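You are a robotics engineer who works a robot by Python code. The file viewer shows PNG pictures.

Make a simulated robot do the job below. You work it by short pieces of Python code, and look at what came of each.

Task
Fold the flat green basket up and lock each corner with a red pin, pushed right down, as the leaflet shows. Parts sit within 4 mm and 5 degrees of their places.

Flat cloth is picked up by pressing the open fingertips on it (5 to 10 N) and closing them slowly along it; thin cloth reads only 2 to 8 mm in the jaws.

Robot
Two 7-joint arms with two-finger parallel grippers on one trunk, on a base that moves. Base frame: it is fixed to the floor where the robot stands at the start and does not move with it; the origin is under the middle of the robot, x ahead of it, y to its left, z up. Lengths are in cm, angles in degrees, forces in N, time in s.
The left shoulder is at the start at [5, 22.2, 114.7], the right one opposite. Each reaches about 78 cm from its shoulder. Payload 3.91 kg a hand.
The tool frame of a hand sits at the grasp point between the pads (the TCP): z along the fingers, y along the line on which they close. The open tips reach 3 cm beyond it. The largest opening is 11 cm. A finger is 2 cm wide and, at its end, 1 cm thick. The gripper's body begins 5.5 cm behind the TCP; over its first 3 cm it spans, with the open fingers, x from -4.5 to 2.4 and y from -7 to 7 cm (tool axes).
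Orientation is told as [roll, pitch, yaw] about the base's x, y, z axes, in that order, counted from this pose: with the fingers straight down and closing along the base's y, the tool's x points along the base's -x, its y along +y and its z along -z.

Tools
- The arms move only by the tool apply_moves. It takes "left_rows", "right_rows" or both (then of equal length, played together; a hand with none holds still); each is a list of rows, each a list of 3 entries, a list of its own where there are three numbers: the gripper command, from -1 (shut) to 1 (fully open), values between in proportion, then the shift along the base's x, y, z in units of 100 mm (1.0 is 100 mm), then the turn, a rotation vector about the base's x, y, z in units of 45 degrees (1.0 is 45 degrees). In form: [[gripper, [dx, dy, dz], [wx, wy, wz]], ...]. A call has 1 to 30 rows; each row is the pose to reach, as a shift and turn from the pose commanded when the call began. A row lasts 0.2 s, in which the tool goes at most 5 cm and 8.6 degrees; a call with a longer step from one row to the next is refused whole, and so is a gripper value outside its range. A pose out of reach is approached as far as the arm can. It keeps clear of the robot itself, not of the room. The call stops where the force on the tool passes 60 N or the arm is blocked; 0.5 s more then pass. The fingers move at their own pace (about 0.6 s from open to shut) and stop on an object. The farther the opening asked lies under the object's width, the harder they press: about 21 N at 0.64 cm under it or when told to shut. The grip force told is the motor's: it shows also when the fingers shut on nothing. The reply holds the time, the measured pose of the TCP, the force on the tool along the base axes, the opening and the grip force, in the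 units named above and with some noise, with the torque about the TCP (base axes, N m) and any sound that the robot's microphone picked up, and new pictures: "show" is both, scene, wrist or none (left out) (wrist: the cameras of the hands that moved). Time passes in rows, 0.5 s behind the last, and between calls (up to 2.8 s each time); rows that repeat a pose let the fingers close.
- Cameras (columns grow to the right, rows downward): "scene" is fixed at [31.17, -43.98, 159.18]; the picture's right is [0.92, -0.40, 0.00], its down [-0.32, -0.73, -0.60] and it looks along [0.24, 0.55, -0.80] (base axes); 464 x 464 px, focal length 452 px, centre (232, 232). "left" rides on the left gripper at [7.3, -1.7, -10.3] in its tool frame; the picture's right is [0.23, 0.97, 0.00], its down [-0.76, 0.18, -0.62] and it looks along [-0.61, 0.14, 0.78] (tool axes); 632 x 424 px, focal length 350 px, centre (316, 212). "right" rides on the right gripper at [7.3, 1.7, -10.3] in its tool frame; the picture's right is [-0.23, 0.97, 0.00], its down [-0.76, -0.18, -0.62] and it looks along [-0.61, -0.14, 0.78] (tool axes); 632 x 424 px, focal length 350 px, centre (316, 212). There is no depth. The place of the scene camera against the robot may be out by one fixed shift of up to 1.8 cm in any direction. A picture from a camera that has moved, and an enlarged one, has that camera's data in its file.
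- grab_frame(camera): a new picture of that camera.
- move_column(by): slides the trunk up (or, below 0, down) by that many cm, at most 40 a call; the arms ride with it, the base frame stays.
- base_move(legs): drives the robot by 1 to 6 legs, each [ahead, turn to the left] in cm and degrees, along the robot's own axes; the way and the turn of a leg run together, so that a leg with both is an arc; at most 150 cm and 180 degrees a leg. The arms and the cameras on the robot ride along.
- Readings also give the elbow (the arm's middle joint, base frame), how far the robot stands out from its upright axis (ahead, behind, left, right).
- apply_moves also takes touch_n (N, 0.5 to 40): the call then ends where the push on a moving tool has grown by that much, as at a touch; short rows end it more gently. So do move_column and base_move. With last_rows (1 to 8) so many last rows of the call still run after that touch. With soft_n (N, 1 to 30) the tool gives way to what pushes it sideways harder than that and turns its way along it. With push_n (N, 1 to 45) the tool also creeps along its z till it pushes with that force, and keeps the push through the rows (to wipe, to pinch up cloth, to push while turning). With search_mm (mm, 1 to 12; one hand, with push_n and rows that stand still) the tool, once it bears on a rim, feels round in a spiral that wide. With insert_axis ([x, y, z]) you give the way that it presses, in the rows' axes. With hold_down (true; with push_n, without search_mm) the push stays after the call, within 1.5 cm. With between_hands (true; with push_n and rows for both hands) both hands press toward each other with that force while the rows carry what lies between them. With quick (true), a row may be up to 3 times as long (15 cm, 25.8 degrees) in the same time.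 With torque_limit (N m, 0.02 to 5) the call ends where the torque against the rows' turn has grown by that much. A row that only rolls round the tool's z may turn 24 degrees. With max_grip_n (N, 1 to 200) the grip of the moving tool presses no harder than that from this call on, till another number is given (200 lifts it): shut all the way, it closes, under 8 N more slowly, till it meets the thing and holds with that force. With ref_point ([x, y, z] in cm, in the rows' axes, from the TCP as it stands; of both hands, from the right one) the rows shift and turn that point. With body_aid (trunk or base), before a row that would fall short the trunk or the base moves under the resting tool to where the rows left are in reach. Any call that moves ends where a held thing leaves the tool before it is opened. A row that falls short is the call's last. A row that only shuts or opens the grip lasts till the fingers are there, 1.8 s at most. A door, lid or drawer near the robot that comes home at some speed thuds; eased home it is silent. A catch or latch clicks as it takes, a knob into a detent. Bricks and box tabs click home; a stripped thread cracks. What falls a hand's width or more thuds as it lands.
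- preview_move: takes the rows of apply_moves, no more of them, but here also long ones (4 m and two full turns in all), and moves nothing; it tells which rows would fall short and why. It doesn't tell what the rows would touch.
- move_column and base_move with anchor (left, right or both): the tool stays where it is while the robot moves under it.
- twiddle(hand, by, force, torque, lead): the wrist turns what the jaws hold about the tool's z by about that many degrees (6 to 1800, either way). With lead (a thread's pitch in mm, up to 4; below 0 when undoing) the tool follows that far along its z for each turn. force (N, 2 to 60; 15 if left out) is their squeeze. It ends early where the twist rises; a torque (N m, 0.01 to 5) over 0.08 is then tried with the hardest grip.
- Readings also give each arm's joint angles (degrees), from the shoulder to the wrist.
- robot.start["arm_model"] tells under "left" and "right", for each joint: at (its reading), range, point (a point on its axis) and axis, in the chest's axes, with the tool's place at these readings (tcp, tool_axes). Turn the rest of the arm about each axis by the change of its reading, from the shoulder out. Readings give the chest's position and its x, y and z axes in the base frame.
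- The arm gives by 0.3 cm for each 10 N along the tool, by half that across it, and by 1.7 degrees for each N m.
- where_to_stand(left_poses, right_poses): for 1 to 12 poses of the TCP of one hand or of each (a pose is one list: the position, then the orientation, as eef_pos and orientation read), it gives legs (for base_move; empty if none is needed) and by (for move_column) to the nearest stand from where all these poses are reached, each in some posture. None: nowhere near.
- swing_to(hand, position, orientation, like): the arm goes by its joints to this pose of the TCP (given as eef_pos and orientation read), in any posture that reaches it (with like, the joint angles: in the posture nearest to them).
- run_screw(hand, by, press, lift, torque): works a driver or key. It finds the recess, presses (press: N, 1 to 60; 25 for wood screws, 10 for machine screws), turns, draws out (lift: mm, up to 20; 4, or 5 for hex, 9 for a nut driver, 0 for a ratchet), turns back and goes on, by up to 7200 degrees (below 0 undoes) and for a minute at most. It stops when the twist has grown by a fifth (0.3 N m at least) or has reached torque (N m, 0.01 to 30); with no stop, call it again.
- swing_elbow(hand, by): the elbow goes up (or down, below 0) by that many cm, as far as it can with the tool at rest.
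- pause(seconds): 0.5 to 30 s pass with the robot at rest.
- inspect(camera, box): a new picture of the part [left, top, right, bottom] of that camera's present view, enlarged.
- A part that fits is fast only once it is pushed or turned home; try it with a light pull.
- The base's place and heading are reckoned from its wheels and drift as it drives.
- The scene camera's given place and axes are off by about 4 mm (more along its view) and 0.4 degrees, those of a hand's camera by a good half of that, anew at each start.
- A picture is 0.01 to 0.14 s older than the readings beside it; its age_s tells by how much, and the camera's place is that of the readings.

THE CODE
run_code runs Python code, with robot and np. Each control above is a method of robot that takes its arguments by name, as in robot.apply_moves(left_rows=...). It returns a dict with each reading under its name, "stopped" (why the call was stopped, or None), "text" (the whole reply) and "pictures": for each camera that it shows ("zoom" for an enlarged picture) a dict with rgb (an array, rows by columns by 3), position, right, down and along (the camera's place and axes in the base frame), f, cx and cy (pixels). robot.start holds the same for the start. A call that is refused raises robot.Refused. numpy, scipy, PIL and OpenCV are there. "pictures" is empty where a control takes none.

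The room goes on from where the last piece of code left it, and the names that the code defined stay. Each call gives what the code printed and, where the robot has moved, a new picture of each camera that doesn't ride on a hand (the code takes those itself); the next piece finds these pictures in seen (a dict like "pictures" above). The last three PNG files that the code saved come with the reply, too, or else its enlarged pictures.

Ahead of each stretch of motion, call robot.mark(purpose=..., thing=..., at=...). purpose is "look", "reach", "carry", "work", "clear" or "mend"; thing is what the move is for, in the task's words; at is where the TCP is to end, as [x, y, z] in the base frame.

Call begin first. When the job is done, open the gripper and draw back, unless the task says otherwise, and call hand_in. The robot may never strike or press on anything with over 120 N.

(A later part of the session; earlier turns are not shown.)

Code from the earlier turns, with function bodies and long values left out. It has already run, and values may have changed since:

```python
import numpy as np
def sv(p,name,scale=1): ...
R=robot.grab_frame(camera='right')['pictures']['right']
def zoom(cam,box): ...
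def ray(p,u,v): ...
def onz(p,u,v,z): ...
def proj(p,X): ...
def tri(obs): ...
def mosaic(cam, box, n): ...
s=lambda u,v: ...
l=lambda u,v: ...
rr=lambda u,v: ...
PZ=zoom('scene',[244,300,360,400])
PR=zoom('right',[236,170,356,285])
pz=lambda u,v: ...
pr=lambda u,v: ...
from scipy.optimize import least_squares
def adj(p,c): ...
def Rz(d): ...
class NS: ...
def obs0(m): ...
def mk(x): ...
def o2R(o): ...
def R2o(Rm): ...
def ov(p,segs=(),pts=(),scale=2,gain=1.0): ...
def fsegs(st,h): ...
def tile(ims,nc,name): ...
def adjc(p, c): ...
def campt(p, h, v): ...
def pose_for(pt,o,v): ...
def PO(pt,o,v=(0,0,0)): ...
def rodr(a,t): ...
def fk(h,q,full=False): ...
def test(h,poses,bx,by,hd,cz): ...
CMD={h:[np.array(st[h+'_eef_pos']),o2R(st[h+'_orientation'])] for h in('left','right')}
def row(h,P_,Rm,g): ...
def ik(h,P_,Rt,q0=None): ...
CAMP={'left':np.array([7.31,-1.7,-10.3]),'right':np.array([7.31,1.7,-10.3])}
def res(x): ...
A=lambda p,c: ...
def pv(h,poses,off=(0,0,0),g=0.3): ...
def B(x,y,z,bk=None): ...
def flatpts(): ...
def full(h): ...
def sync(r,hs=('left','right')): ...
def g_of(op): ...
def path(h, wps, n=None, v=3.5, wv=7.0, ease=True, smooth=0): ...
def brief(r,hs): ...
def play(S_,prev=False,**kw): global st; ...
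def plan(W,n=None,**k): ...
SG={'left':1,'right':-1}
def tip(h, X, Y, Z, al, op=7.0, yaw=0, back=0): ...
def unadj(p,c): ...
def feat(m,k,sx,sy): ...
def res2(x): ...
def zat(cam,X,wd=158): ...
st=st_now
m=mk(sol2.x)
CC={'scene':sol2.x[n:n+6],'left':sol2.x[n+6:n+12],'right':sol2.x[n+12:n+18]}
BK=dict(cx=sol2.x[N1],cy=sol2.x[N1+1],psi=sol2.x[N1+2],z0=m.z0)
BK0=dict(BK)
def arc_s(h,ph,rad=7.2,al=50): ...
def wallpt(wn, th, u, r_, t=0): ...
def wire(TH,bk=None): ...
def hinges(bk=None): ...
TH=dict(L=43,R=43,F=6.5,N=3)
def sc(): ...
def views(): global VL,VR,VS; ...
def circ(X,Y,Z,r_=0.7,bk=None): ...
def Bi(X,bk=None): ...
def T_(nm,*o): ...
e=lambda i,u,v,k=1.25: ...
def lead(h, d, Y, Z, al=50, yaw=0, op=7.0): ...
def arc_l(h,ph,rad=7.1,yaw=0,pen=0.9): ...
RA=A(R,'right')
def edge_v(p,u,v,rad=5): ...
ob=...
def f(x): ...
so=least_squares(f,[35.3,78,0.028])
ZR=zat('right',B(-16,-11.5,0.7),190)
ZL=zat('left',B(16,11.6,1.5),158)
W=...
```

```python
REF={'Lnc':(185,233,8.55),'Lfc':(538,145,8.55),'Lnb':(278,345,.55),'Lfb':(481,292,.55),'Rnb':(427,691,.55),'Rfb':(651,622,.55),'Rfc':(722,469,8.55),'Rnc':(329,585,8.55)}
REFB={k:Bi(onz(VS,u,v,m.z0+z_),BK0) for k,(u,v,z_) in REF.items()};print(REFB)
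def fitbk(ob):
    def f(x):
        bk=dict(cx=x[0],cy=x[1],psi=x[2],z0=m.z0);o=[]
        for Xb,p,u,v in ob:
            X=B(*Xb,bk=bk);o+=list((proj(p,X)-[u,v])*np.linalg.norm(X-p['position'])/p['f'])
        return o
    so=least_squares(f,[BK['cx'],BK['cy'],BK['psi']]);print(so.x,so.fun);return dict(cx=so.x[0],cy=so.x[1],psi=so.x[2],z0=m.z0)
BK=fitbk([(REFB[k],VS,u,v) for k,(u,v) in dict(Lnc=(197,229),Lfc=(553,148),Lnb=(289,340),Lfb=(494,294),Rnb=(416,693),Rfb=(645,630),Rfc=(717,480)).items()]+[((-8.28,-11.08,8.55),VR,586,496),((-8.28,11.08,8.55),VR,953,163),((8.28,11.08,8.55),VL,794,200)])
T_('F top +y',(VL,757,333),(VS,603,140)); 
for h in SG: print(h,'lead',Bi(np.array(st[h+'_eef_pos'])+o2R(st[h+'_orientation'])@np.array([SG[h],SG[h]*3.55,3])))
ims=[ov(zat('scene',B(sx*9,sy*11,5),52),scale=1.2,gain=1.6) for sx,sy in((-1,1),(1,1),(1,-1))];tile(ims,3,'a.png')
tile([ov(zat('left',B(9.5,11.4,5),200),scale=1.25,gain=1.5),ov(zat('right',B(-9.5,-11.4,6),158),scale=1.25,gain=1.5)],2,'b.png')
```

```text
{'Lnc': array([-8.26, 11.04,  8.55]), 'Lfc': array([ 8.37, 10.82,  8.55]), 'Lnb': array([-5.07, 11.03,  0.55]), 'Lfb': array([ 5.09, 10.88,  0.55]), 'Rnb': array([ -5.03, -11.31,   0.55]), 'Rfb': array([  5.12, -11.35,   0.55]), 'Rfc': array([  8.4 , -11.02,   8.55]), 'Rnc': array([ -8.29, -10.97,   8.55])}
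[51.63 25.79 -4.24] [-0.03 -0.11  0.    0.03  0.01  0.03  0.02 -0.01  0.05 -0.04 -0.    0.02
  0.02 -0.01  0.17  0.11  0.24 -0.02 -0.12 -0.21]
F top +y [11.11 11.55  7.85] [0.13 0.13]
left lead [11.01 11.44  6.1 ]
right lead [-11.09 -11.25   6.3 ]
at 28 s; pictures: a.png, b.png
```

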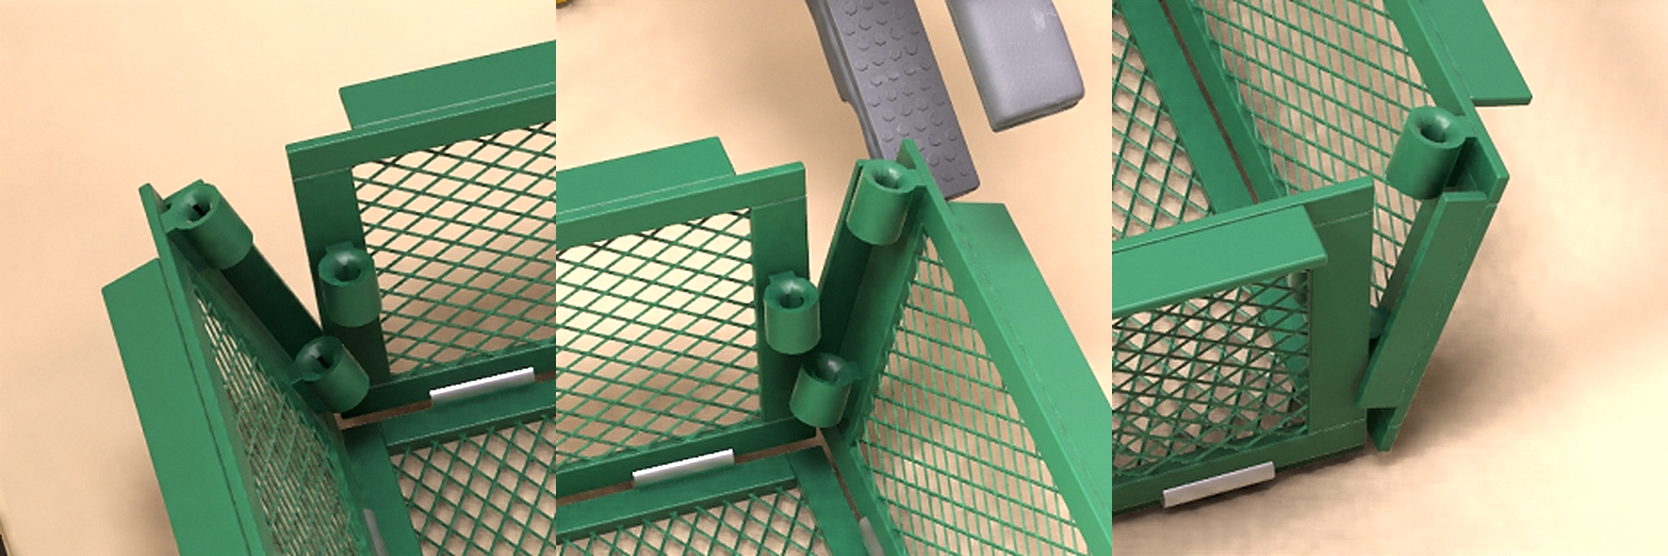

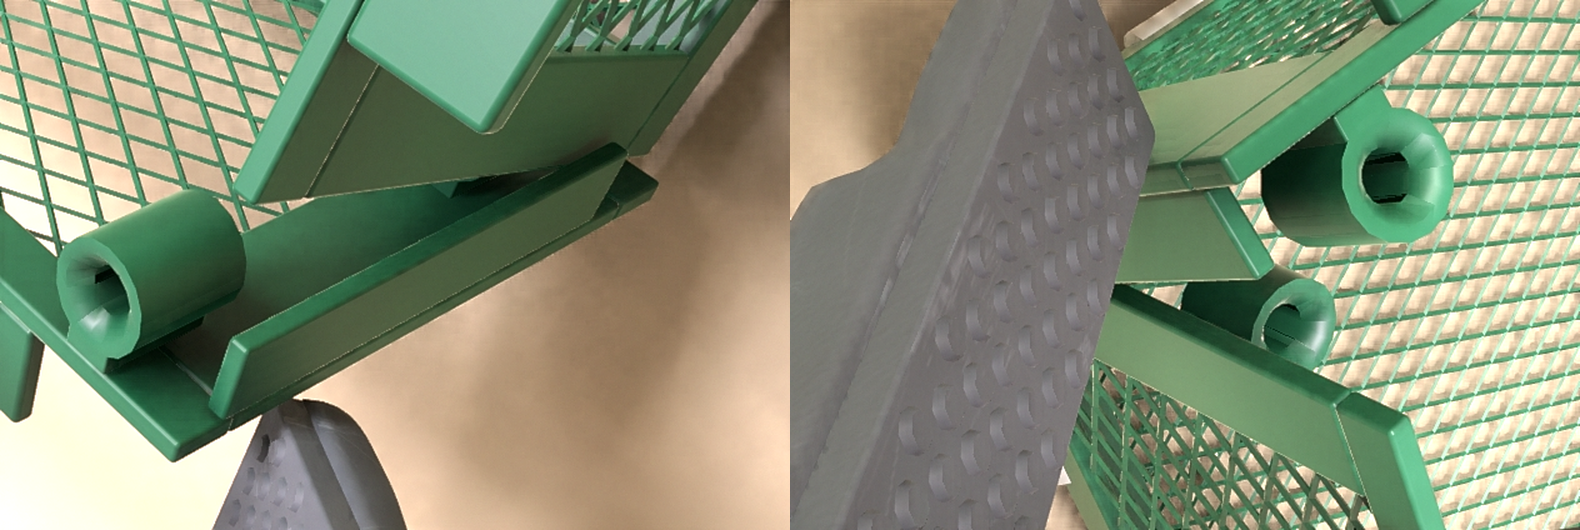

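```python
W={'right':[arc_l('right',65.5,6.8,yaw=2,pen=1.2)]+[arc_l('right',p,6.8,yaw=1,pen=1.3) for p in np.linspace(69,87.8,6)],
   'left':[arc_l('left',65.5,6.8,yaw=6,pen=1.2)]+[arc_l('left',p,6.8,yaw=y_,pen=1.3) for p,y_ in zip(np.linspace(69,87.8,6),np.linspace(5,0,6))]}
robot.mark(purpose='work',thing='long sides of the green basket',at=W['left'][-1][0].tolist())
play(plan(W,v=0.4))
TH.update(N=90,F=90); views()
```

```text
t 31.1 stopped: None ["left joints allow a turn about the tool's z of: [10.0, -360.0]", "right joints allow a turn about the tool's z of: [300.0, -40.0]"]
right [41.07, 16.11, 91.19] [50.0, -0.2, -3.3] err [ 0.02 -0.03  0.05] F [-0.5, -0.3, 0.3] M [0.01, 0.0, 0.04] op 6.91 0.0 q [39.8, 67.6, -61.7, 132.8, -88.7, 43.8, -126.7]
left [62.45, 35.41, 91.06] [-50.1, 0.1, -4.3] err [ 0.24 -0.01 -0.08] F [0.2, -0.5, 0.0] M [0.03, -0.03, 0.0] op 6.98 0.0 q [71.2, 35.0, -80.0, 70.2, -55.8, 64.1, -165.3]
at 31 s; pictures: scene, a.png, b.png, c.png
```

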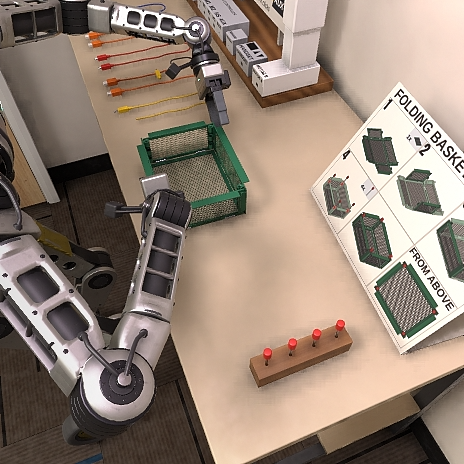

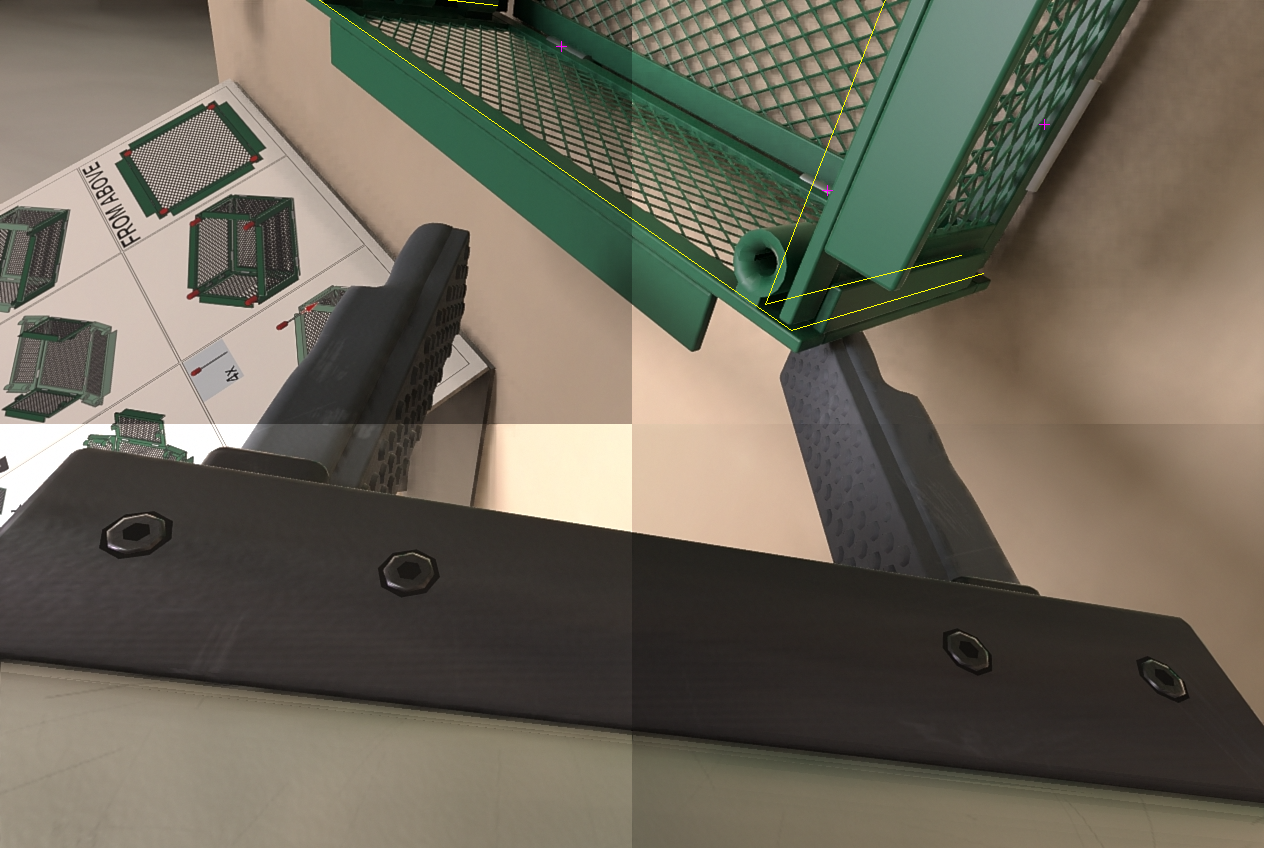

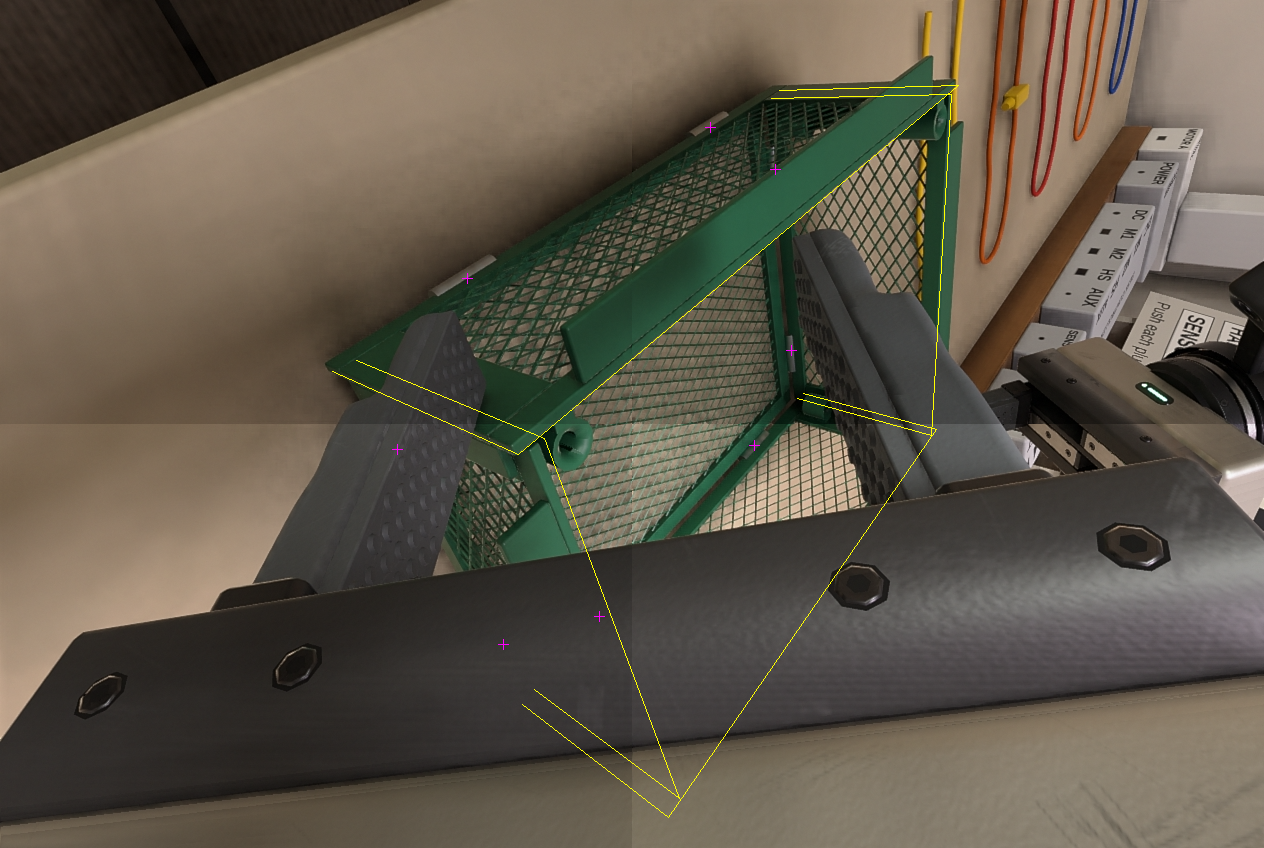

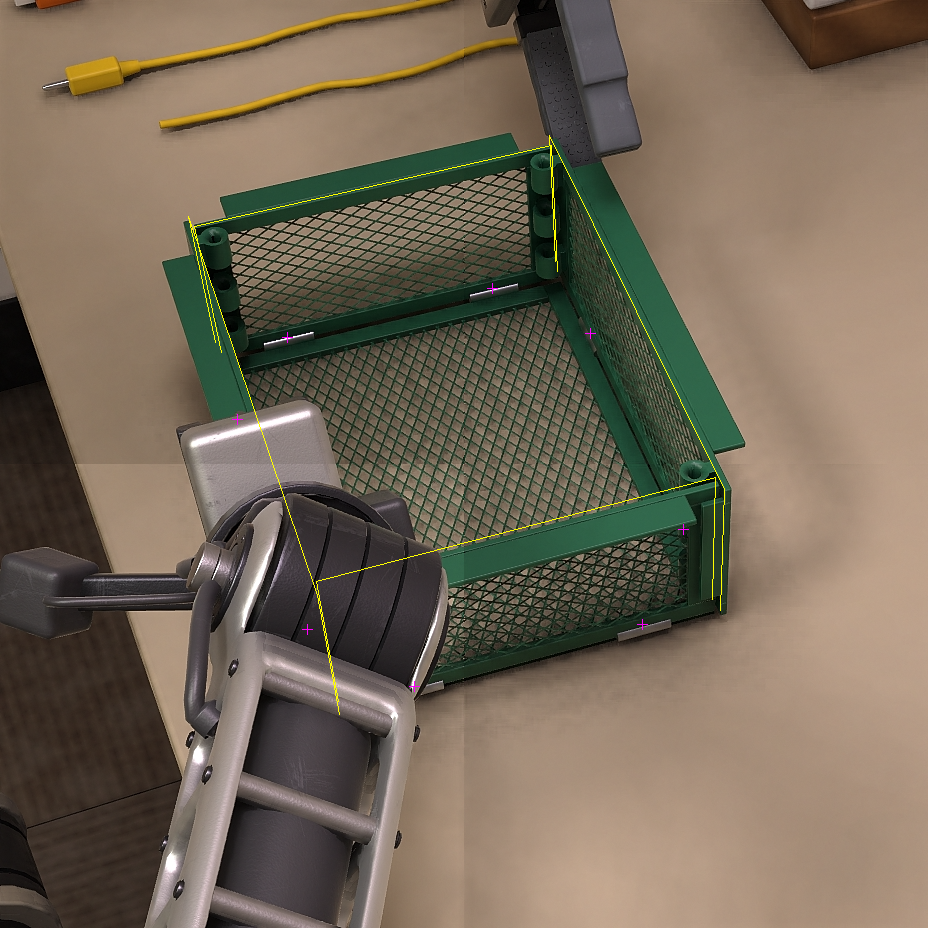

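```python
def eyes(sx,sy): return [circ(sx*m.xe,sy*m.ye,z_,0.62) for z_ in(8.5,5.75,3.2)]+[[B(sx*m.xe,sy*m.ye,z_) for z_ in(1,10)]]
EZ=[zat('scene',B(sx*8,sy*10.5,5),46) for sx,sy in((-1,1),(1,1),(1,-1))]
tile([ov(p,eyes(*c)[3:],scale=1.25,gain=1.6) for p,c in zip(EZ,((-1,1),(1,1),(1,-1)))],3,'a.png')
EZ+=[zat('left',B(8,11,5.5),158),zat('right',B(-8,-11,5.5),158)]
tile([ov(EZ[3],eyes(1,1)[:1],scale=1.25,gain=1.5),ov(EZ[4],eyes(-1,-1)[:1],scale=1.25,gain=1.5)],2,'b.png')
```

```text
at 31 s; pictures: a.png, b.png
```

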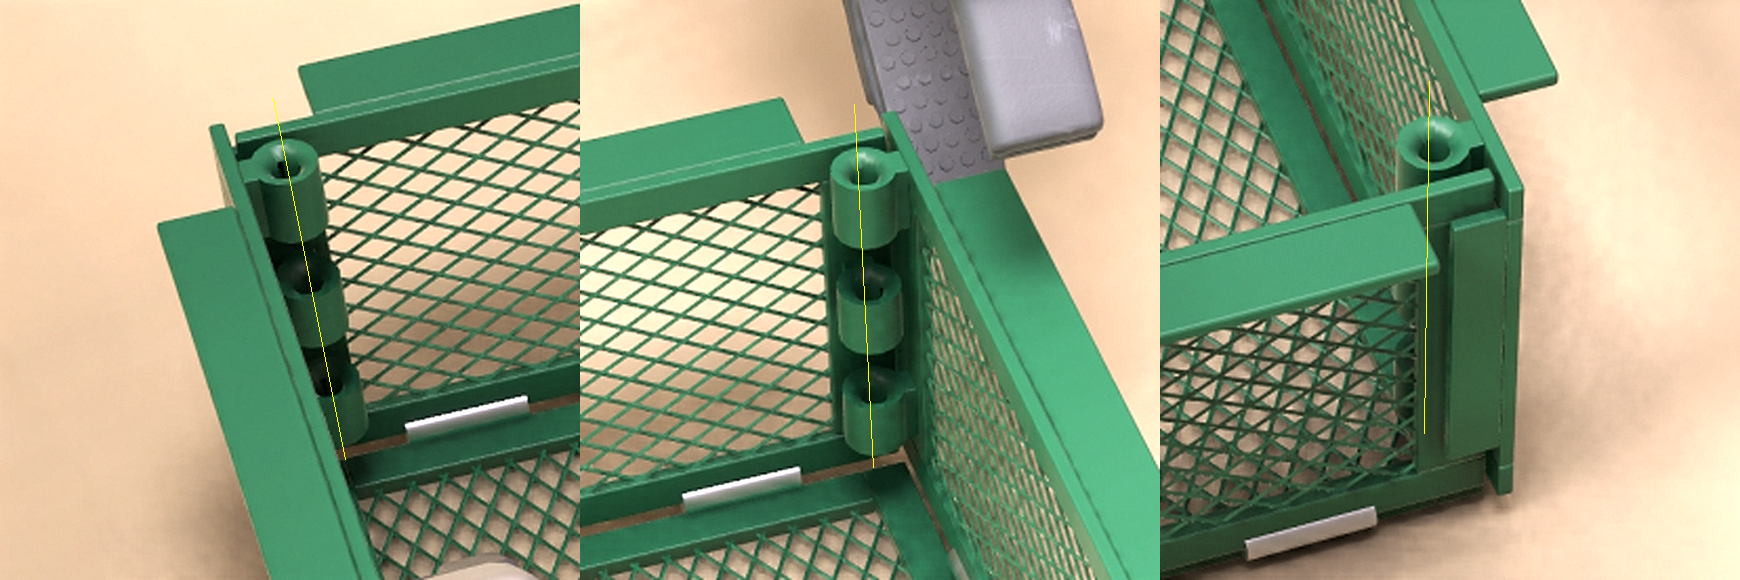

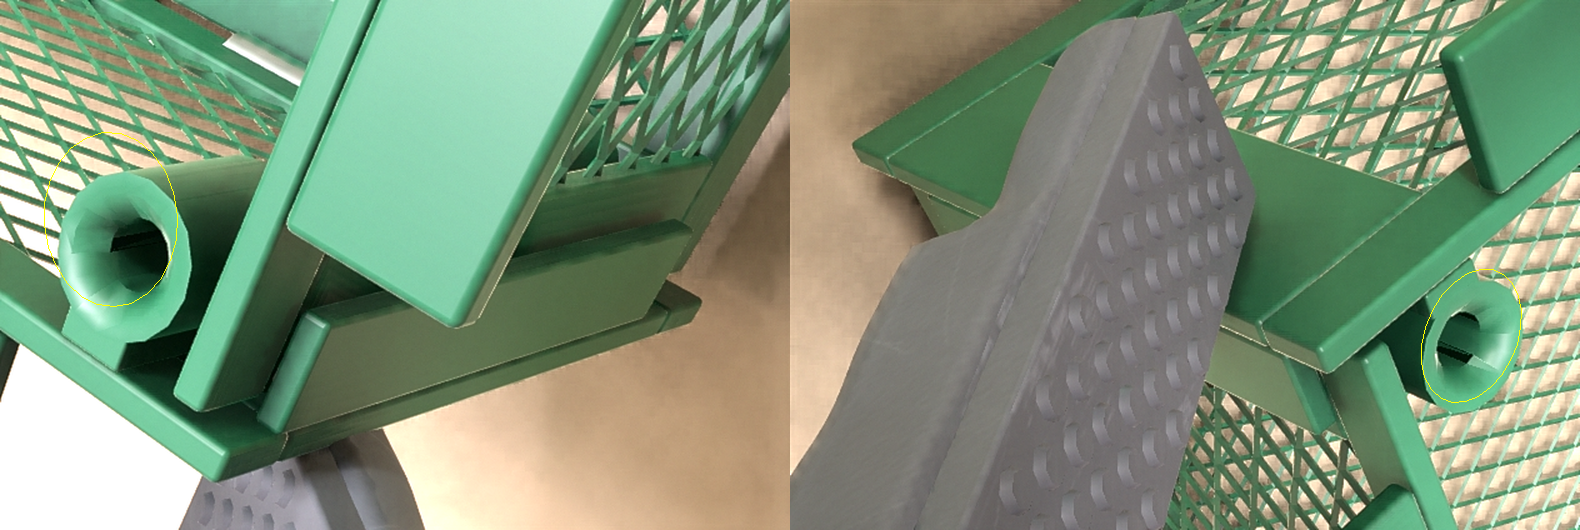

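```python
print(VL['position'],EZ[3]['position'],campt(unadj(EZ[3],CC['left']),'left',(0,0,0)),CMD['left'][0],campt(unadj(EZ[4],CC['right']),'right',(0,0,0)),CMD['right'][0])
PZA=A(PZ,'scene');PRA=A(PR,'right')
X,e_=tri([(PZA,95,240),(PRA,271.5,300)]);print('top1',X,e_);ZT=X[2]
PT=[onz(PZA,u/2,v/2,ZT) for u,v in((190,480),(390,402),(584,326),(773,252))]
PH=[onz(PZA,u/2,v/2,m.z0+m.bh) for u,v in((181,579),(372,503),(558,429),(739,356))]
print(np.array(PT),np.array(PH))
print('head dia',103/2/PRA['f']*((X-PRA['position'])@PRA['along']))
YP=-12
def pinpose(P_,z,yaw,op): return (np.array([P_[0],P_[1],z]),o2R([0,0,yaw]),g_of(op))
W={'right':[lead('right',1.3,14.5,8.5),(np.array([44,-5,97.]),o2R([20,0,-8]),g_of(5)),pinpose(PT[0],94.5,YP,4)],
   'left':[lead('left',1.3,14.5,8.5,yaw=3),(np.array([56,50,98.]),o2R([-50,0,0]),g_of(7)),(np.array([43,56,102.]),o2R([-50,0,2]),g_of(11))]}
S_=plan(W,v=3.0,smooth=0.8); ok=play(S_,prev=True);print(len(S_['left']))
```

```text
[55.73 42.76 99.06] [55.73 42.76 99.06] [62.43 35.44 91.05] [62.21 35.42 91.14] [41.14 16.08 91.23] [41.05 16.14 91.14]
top1 [ 47.77 -20.14  89.2 ] [0.0013003456109276334, 0.0013003456109041019]
[[ 47.77 -20.14  89.2 ]
 [ 52.24 -20.27  89.2 ]
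 [ 56.69 -20.4   89.2 ]
 [ 61.15 -20.53  89.2 ]] [[ 47.82 -20.31  84.18]
 [ 52.31 -20.44  84.18]
 [ 56.8  -20.57  84.18]
 [ 61.29 -20.68  84.18]]
head dia 1.3997984181029868
every row is in reach
17
at 31 s; pictures: scene
```

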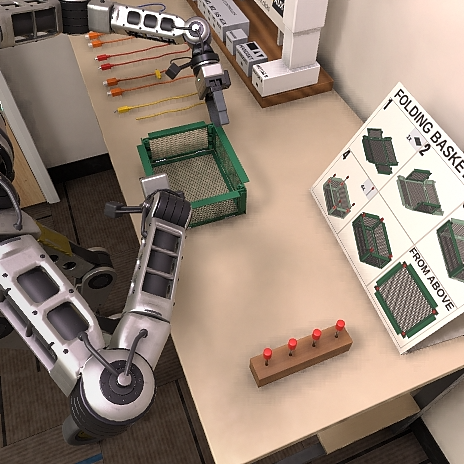

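```python
PG=[np.array([t[0]+0.08,h_[1]+0.08,t[2]]) for t,h_ in zip(PT,PH)]
W['right'][-1]=pinpose(PG[0],93.5,YP,4)
S_=plan(W,v=3.0,smooth=0.8)
robot.mark(purpose='reach',thing='red pin',at=W['right'][-1][0].tolist())
play(S_)
VL=full('left');VS=sc()
ov(VL,[c for sx in(-1,1) for sy in(-1,1) for c in eyes(sx,sy)[:1]],scale=1).save('a.png');ov(VS,[c for sx in(-1,1) for sy in(-1,1) for c in eyes(sx,sy)[:1]],scale=1).save('c.png')
def wc(P_,r_): return [np.array(P_)+r_*np.array([np.cos(t),np.sin(t),0]) for t in np.linspace(0,2*np.pi,25)]
ZP=zat('right',PG[0]-[0,0,2],316);ov(ZP,fsegs(st,'right')+[wc(PT[0],.7),wc(PH[0],.3),wc(PT[1],.7),wc(PH[1],.3)]).save('b.png')
```

```text
t 35.0 stopped: None ["left joints allow a turn about the tool's z of: [0.0, -340.0]", "right joints allow a turn about the tool's z of: [320.0, -10.0]"]
right [47.82, -20.38, 93.55] [0.2, 0.2, -11.8] err [-0.03 -0.15  0.05] F [-0.4, 1.1, 0.3] M [0.0, 0.01, -0.01] op 4.07 0.0 q [45.4, 86.6, -47.1, 101.2, -92.5, 88.9, -153.2]
left [43.21, 55.93, 101.87] [-50.3, 0.0, 2.0] err [ 0.21 -0.07 -0.13] F [0.6, -0.3, -0.8] M [0.01, -0.01, 0.03] op 11.0 0.0 q [70.7, 92.5, -72.0, 112.4, -41.1, 73.2, -167.6]
at 35 s; pictures: scene, a.png, c.png, b.png
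```

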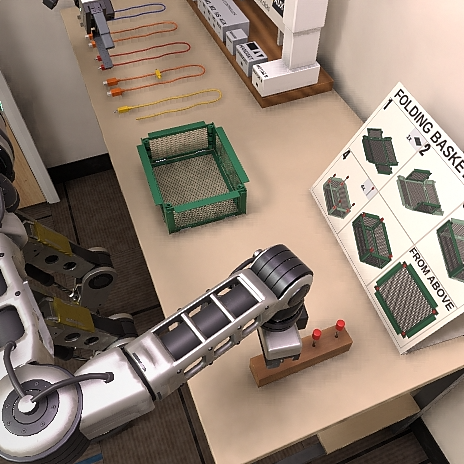

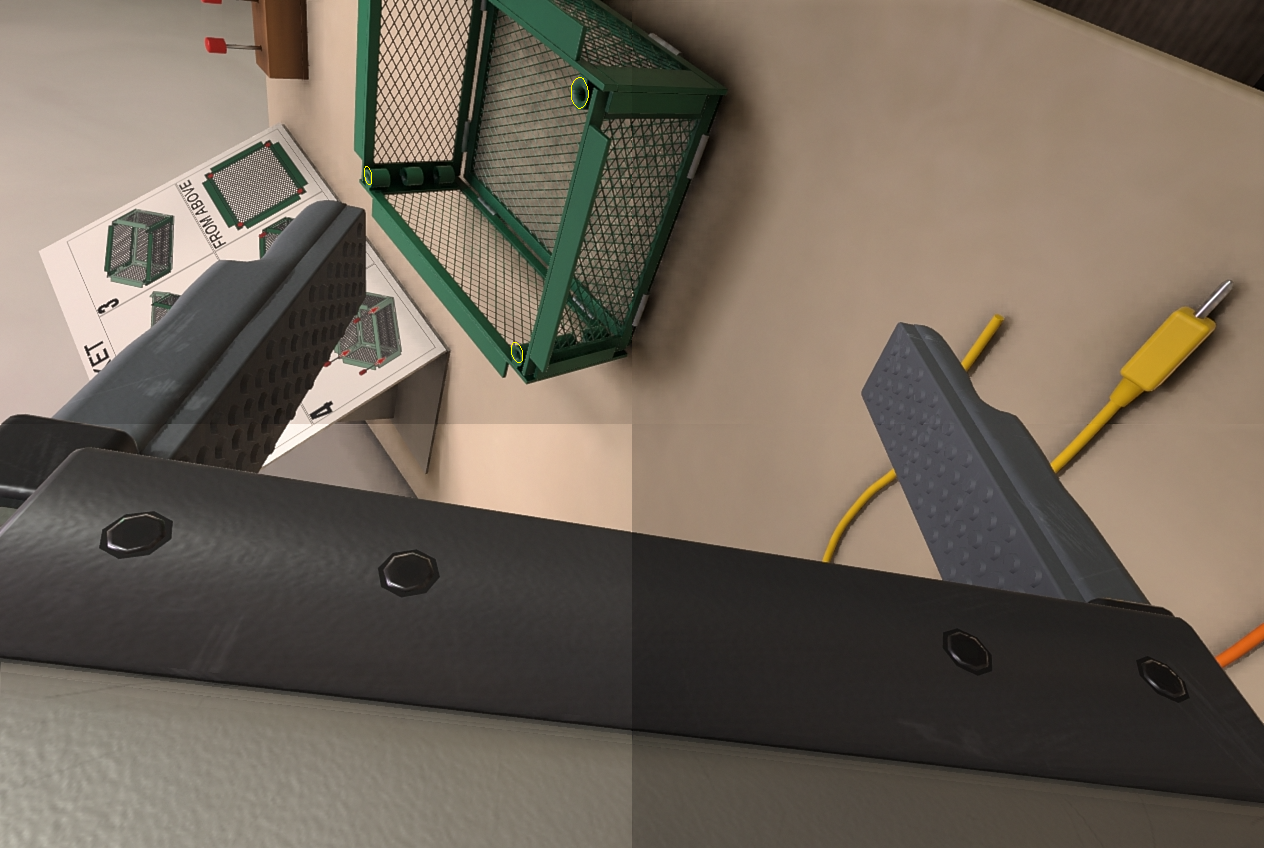

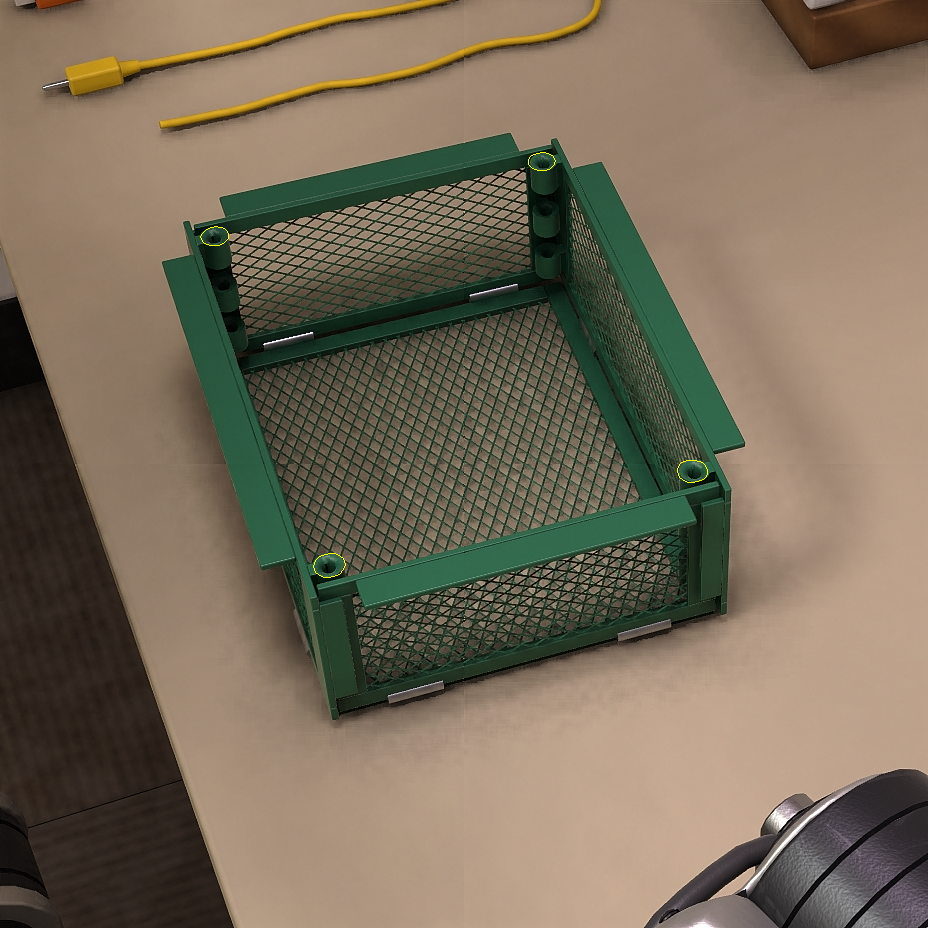

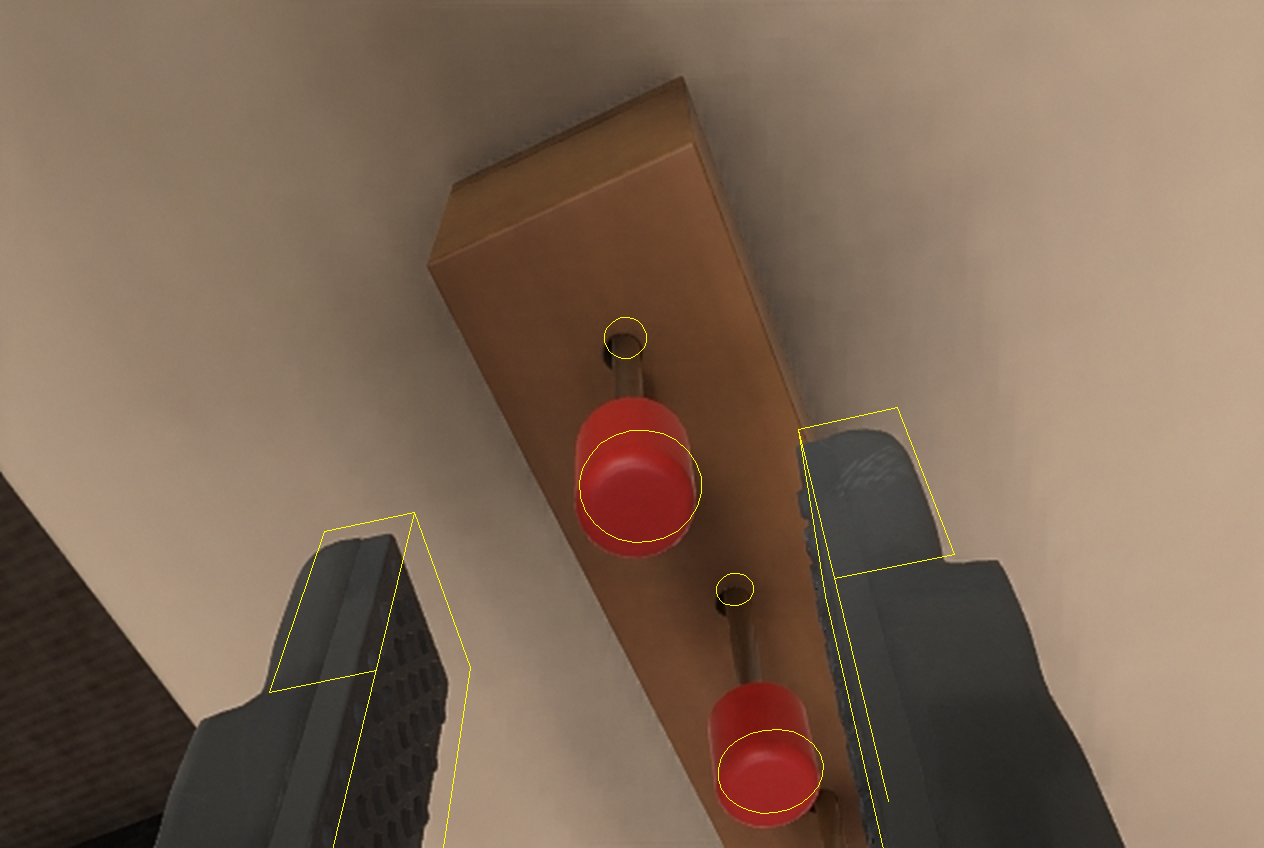

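```python
al_=np.array([-0.607,-0.1418,0.7819]);al_/=np.linalg.norm(al_);ri=np.array([-0.2275,0.9738,0]);ri-=al_*(ri@al_);ri/=np.linalg.norm(ri);dn=np.cross(al_,ri)
def TC(p):
    q=dict(p);q.update(position=CAMP['right'],right=ri,down=dn,along=al_);return adjc(q,CC['right'])
def t2w(v,r=None):
    r=r or st;return np.array(r['right_eef_pos'])+o2R(r['right_orientation'])@np.array(v)
q=TC(ZP)
print('fingers',onz(q,390/2,535/2,3),onz(q,448/2,685/2,3),onz(q,803/2,443/2,3))
zt=st['right_eef_pos'][2]-89.15
X=onz(q,637/2,499/2,zt);print('top tool',X,t2w(X)); Hh=onz(q,625/2,354/2,st['right_eef_pos'][2]-84.18);print('hole',Hh,t2w(Hh))
for L_ in(1.6,1.8,2.0): print(L_,min(proj(q,P_)[1] for P_ in wc(X+[0,0,L_],.7))*2)
EY={(sx,sy):B(sx*m.xe,sy*m.ye,8.5) for sx in(-1,1) for sy in(-1,1)}
for c,(u,v),(a,b) in(((-1,1),(580,93),(214,237)),((1,1),(517,354),(543,163)),((1,-1),(369,176),(694,471))): print(c,T_('',(VL,u,v),(VS,a,b)),EY[c])
print(EY)
```

```text
fingers [ 0.98 -2.18  3.  ] [-0.99 -2.16  3.  ] [1.01 2.22 3.  ]
top tool [0.1  0.31 4.4 ] [ 47.77 -20.03  89.15]
hole [-0.08  0.16  9.37] [ 47.9  -20.2   84.18]
1.6 385.3751724455921
1.8 378.91114661783683
2.0 372.5652410530897
 [-7.65 10.19  8.48] [0.02 0.02]
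(-1, 1) [44.76 36.52 88.72] [44.78 36.51 88.74]
 [ 7.7  10.18  8.45] [0.04 0.04]
(1, 1) [60.06 35.36 88.69] [59.98 35.38 88.74]
 [  7.67 -10.17   8.45] [0.02 0.02]
(1, -1) [58.53 15.07 88.69] [58.48 15.06 88.74]
{(-1, -1): array([43.28, 16.19, 88.74]), (-1, 1): array([44.78, 36.51, 88.74]), (1, -1): array([58.48, 15.06, 88.74]), (1, 1): array([59.98, 35.38, 88.74])}
at 35 s; pictures: none, as the robot has not moved
```

```python
for L_ in(1.6,1.8,2.0): print(L_,min(proj(PRA,P_)[1] for P_ in wc(PT[0]+[0.02,-0.06,-L_],.65))*2)
EY={(-1,1):np.array([44.76,36.52,88.72]),(1,1):np.array([60.05,35.36,88.72]),(1,-1):np.array([58.53,15.07,88.72]),(-1,-1):np.array([43.25,16.17,88.72])}
ZG=90.9
def grip_pin(P_,yaw):
    gp=pinpose(P_,ZG,yaw,3.0)
    robot.mark(purpose='reach',thing='red pin',at=gp[0].tolist())
    s_=path('right',[gp],v=0.9); s_+=[(gp[0],gp[1],g_of(3.0)),(gp[0],gp[1],-1.0)]
    return play({'right':s_})
def carry_plan(E,yaw,zc=102.5,zend=100.0,off=(0,0,0)):
    P0,R0_=CMD['right'];R1_=o2R([0,0,yaw]);Pe=np.array([E[0],E[1],zend])+off
    s_=path('right',[(P0+[0,0,4.5],R0_,-1.0)],n=4,ease=False)
    s_=[(P0+[0,0,d],R0_,-1.0) for d in(0.4,1.4,2.9,4.8)]
    keep=CMD['right'];CMD['right']=[s_[-1][0],R0_]
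    d=Pe-P0;d[2]=0;d/=np.linalg.norm(d)
    wp=[(np.r_[P0[:2]+d[:2]*1.0,zc-2.5],R0_,-1.0),(np.r_[P0[:2]+d[:2]*12,zc],R0_,-1.0),(np.r_[Pe[:2]-d[:2]*3,zc],R1_,-1.0),(Pe,R1_,-1.0)]
    s_+=path('right',wp,v=4.0,smooth=0.7);CMD['right']=keep
    return {'right':s_}
r=grip_pin([47.85,-20.17],YP)
if 1.0<r['right_opening']<1.6:
    S_=carry_plan(EY[(1,1)],10)
    if play(S_,prev=True):
        robot.mark(purpose='carry',thing='red pin',at=S_['right'][-1][0].tolist()); play(S_)
def look(c):
    global ZP,ZL,ZS
    E=EY[c];ZP=zat('right',t2w([0,0,6.5]),200);ZL=zat('left',E+[0,0,4.5],200);ZS=zat('scene',E+[0,0,4],70)
    sg=[wc(E,.62),[t2w([0,0,3.5]),t2w([0,0,10.25])]]
    ov(ZP,sg,gain=1.3).save('a.png');ov(ZL,sg,gain=1.3).save('b.png');ov(ZS,sg,gain=1.3).save('c.png')
look((1,1))
```

```text
1.6 487.07240817768513
1.8 477.436290819284
2.0 467.8836270026727
t 36.5 stopped: None ["right joints allow a turn about the tool's z of: [320.0, -10.0]"]
right [47.95, -20.14, 90.94] [0.2, 0.3, -11.8] err [0.1  0.03 0.04] F [-0.7, -0.1, -0.5] M [0.02, -0.02, 0.01] op 1.32 21.2 q [42.9, 85.8, -48.9, 100.6, -94.0, 84.9, -153.1]
every row is in reach
t 38.7 stopped: stopped in row 10 (right hand): the held thing left the tool; the commanded pose is now the measured one ["right joints allow a turn about the tool's z of: [310.0, -30.0]", 'heard: thud', 'stopped in row 10 (right hand): the held thing left the tool; the commanded pose is now the measured one']
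right [49.52, -12.44, 101.66] [0.0, 0.1, -11.8] err [0. 0. 0.] F [-0.1, 0.1, -0.6] M [-0.08, 0.02, 0.03] op 0.01 16.5 q [60.9, 74.6, -44.3, 106.9, -92.2, 108.9, -138.0]
at 39 s; pictures: scene, a.png, b.png, c.png
```

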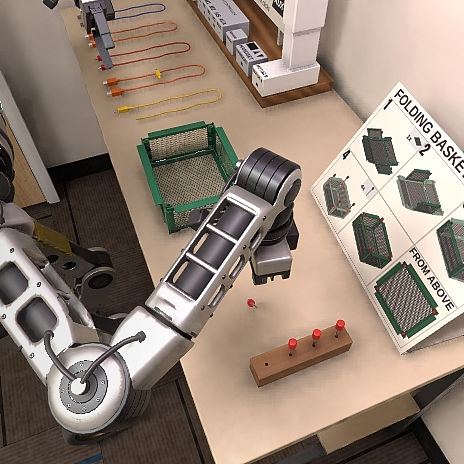

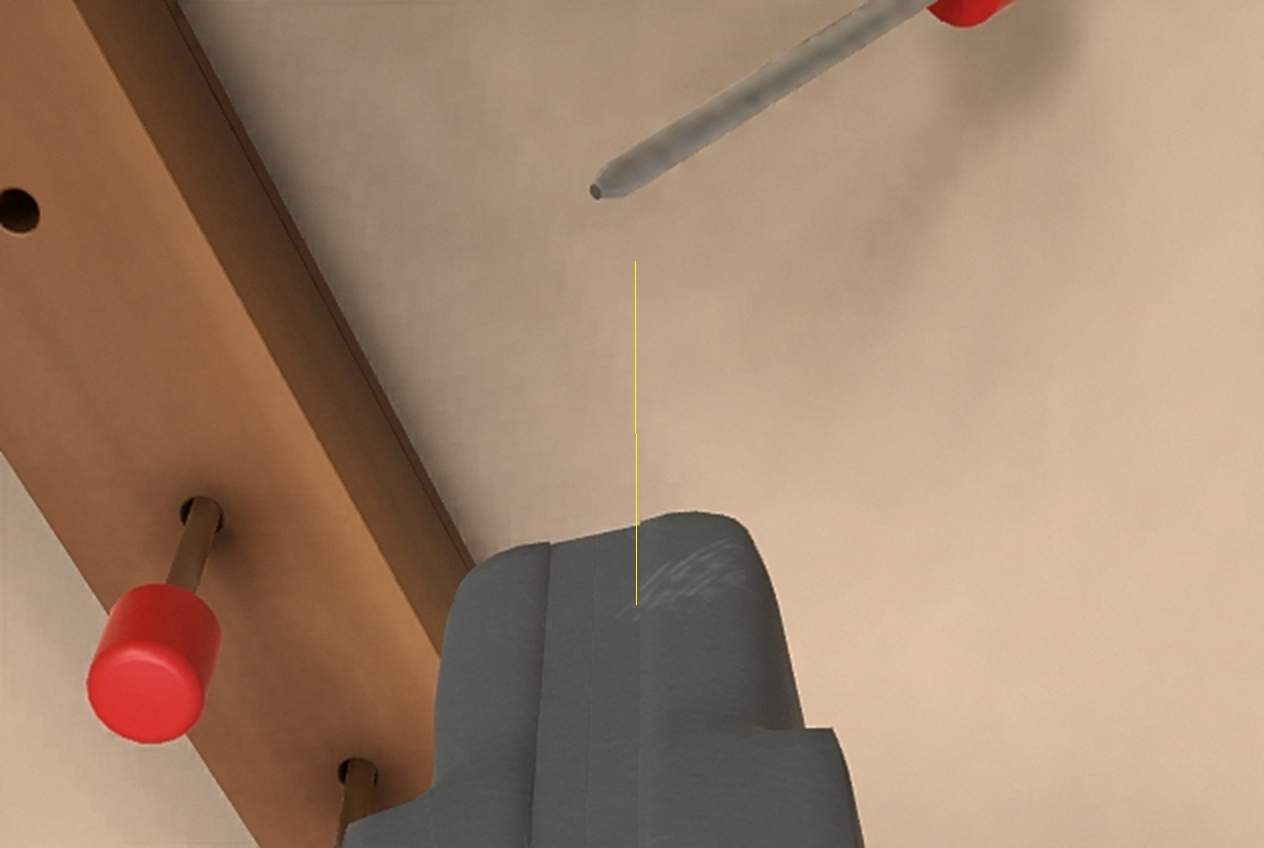

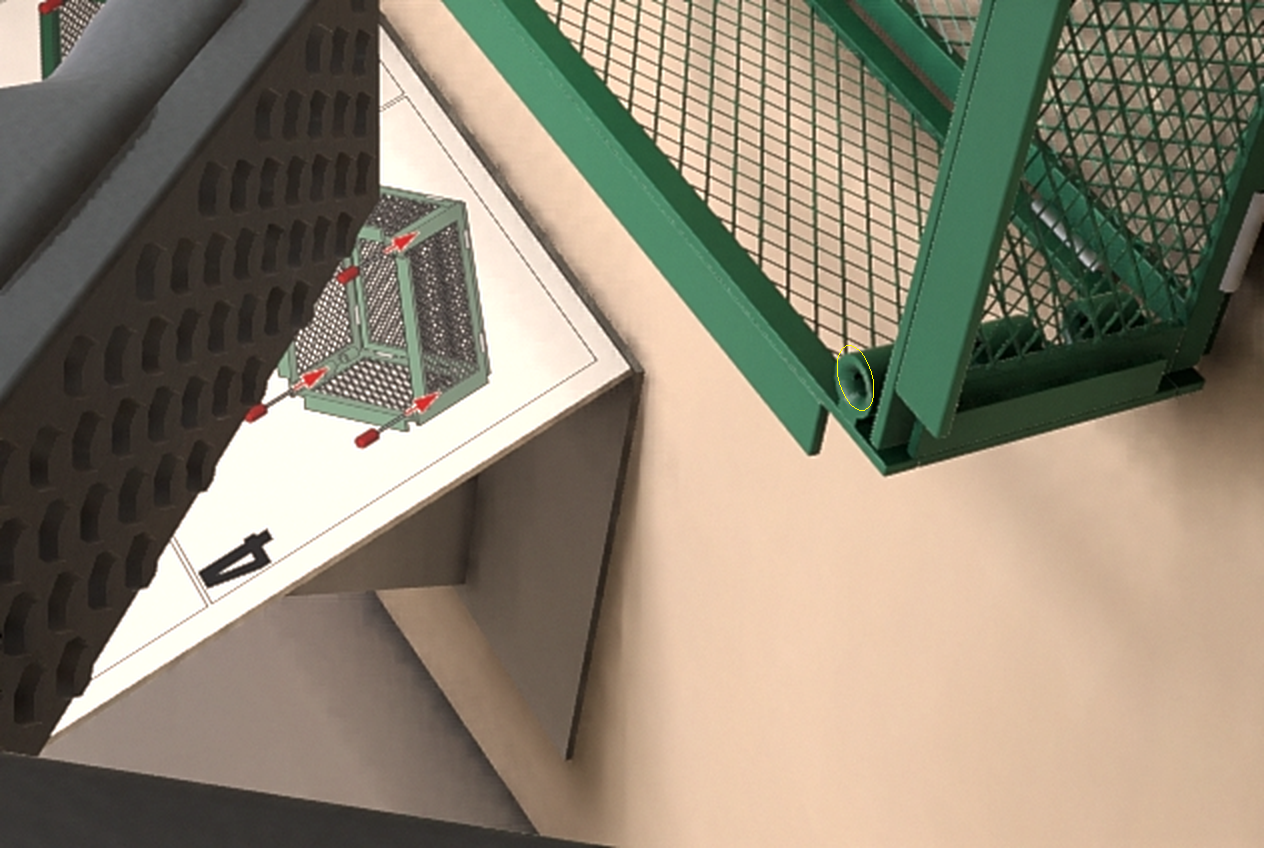

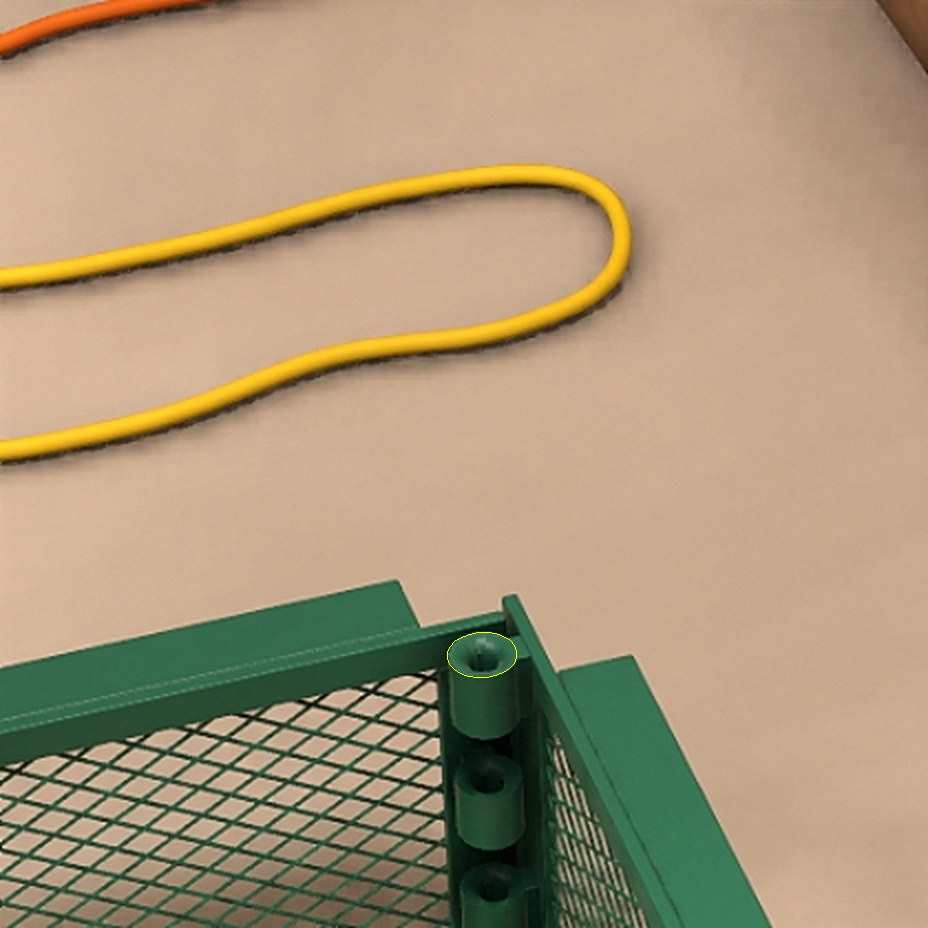

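```python
g=robot.grab_frame(camera='scene');print(g['text']);sv(g['pictures']['scene'],'a.png',2)
VR=full('right');sv(VR,'b.png')
ZS=A(zoom('scene',[205,255,305,355]),'scene');sv(ZS,'c.png',2)
```

```text
taken
at 39 s; pictures: a.png, b.png, c.png
```

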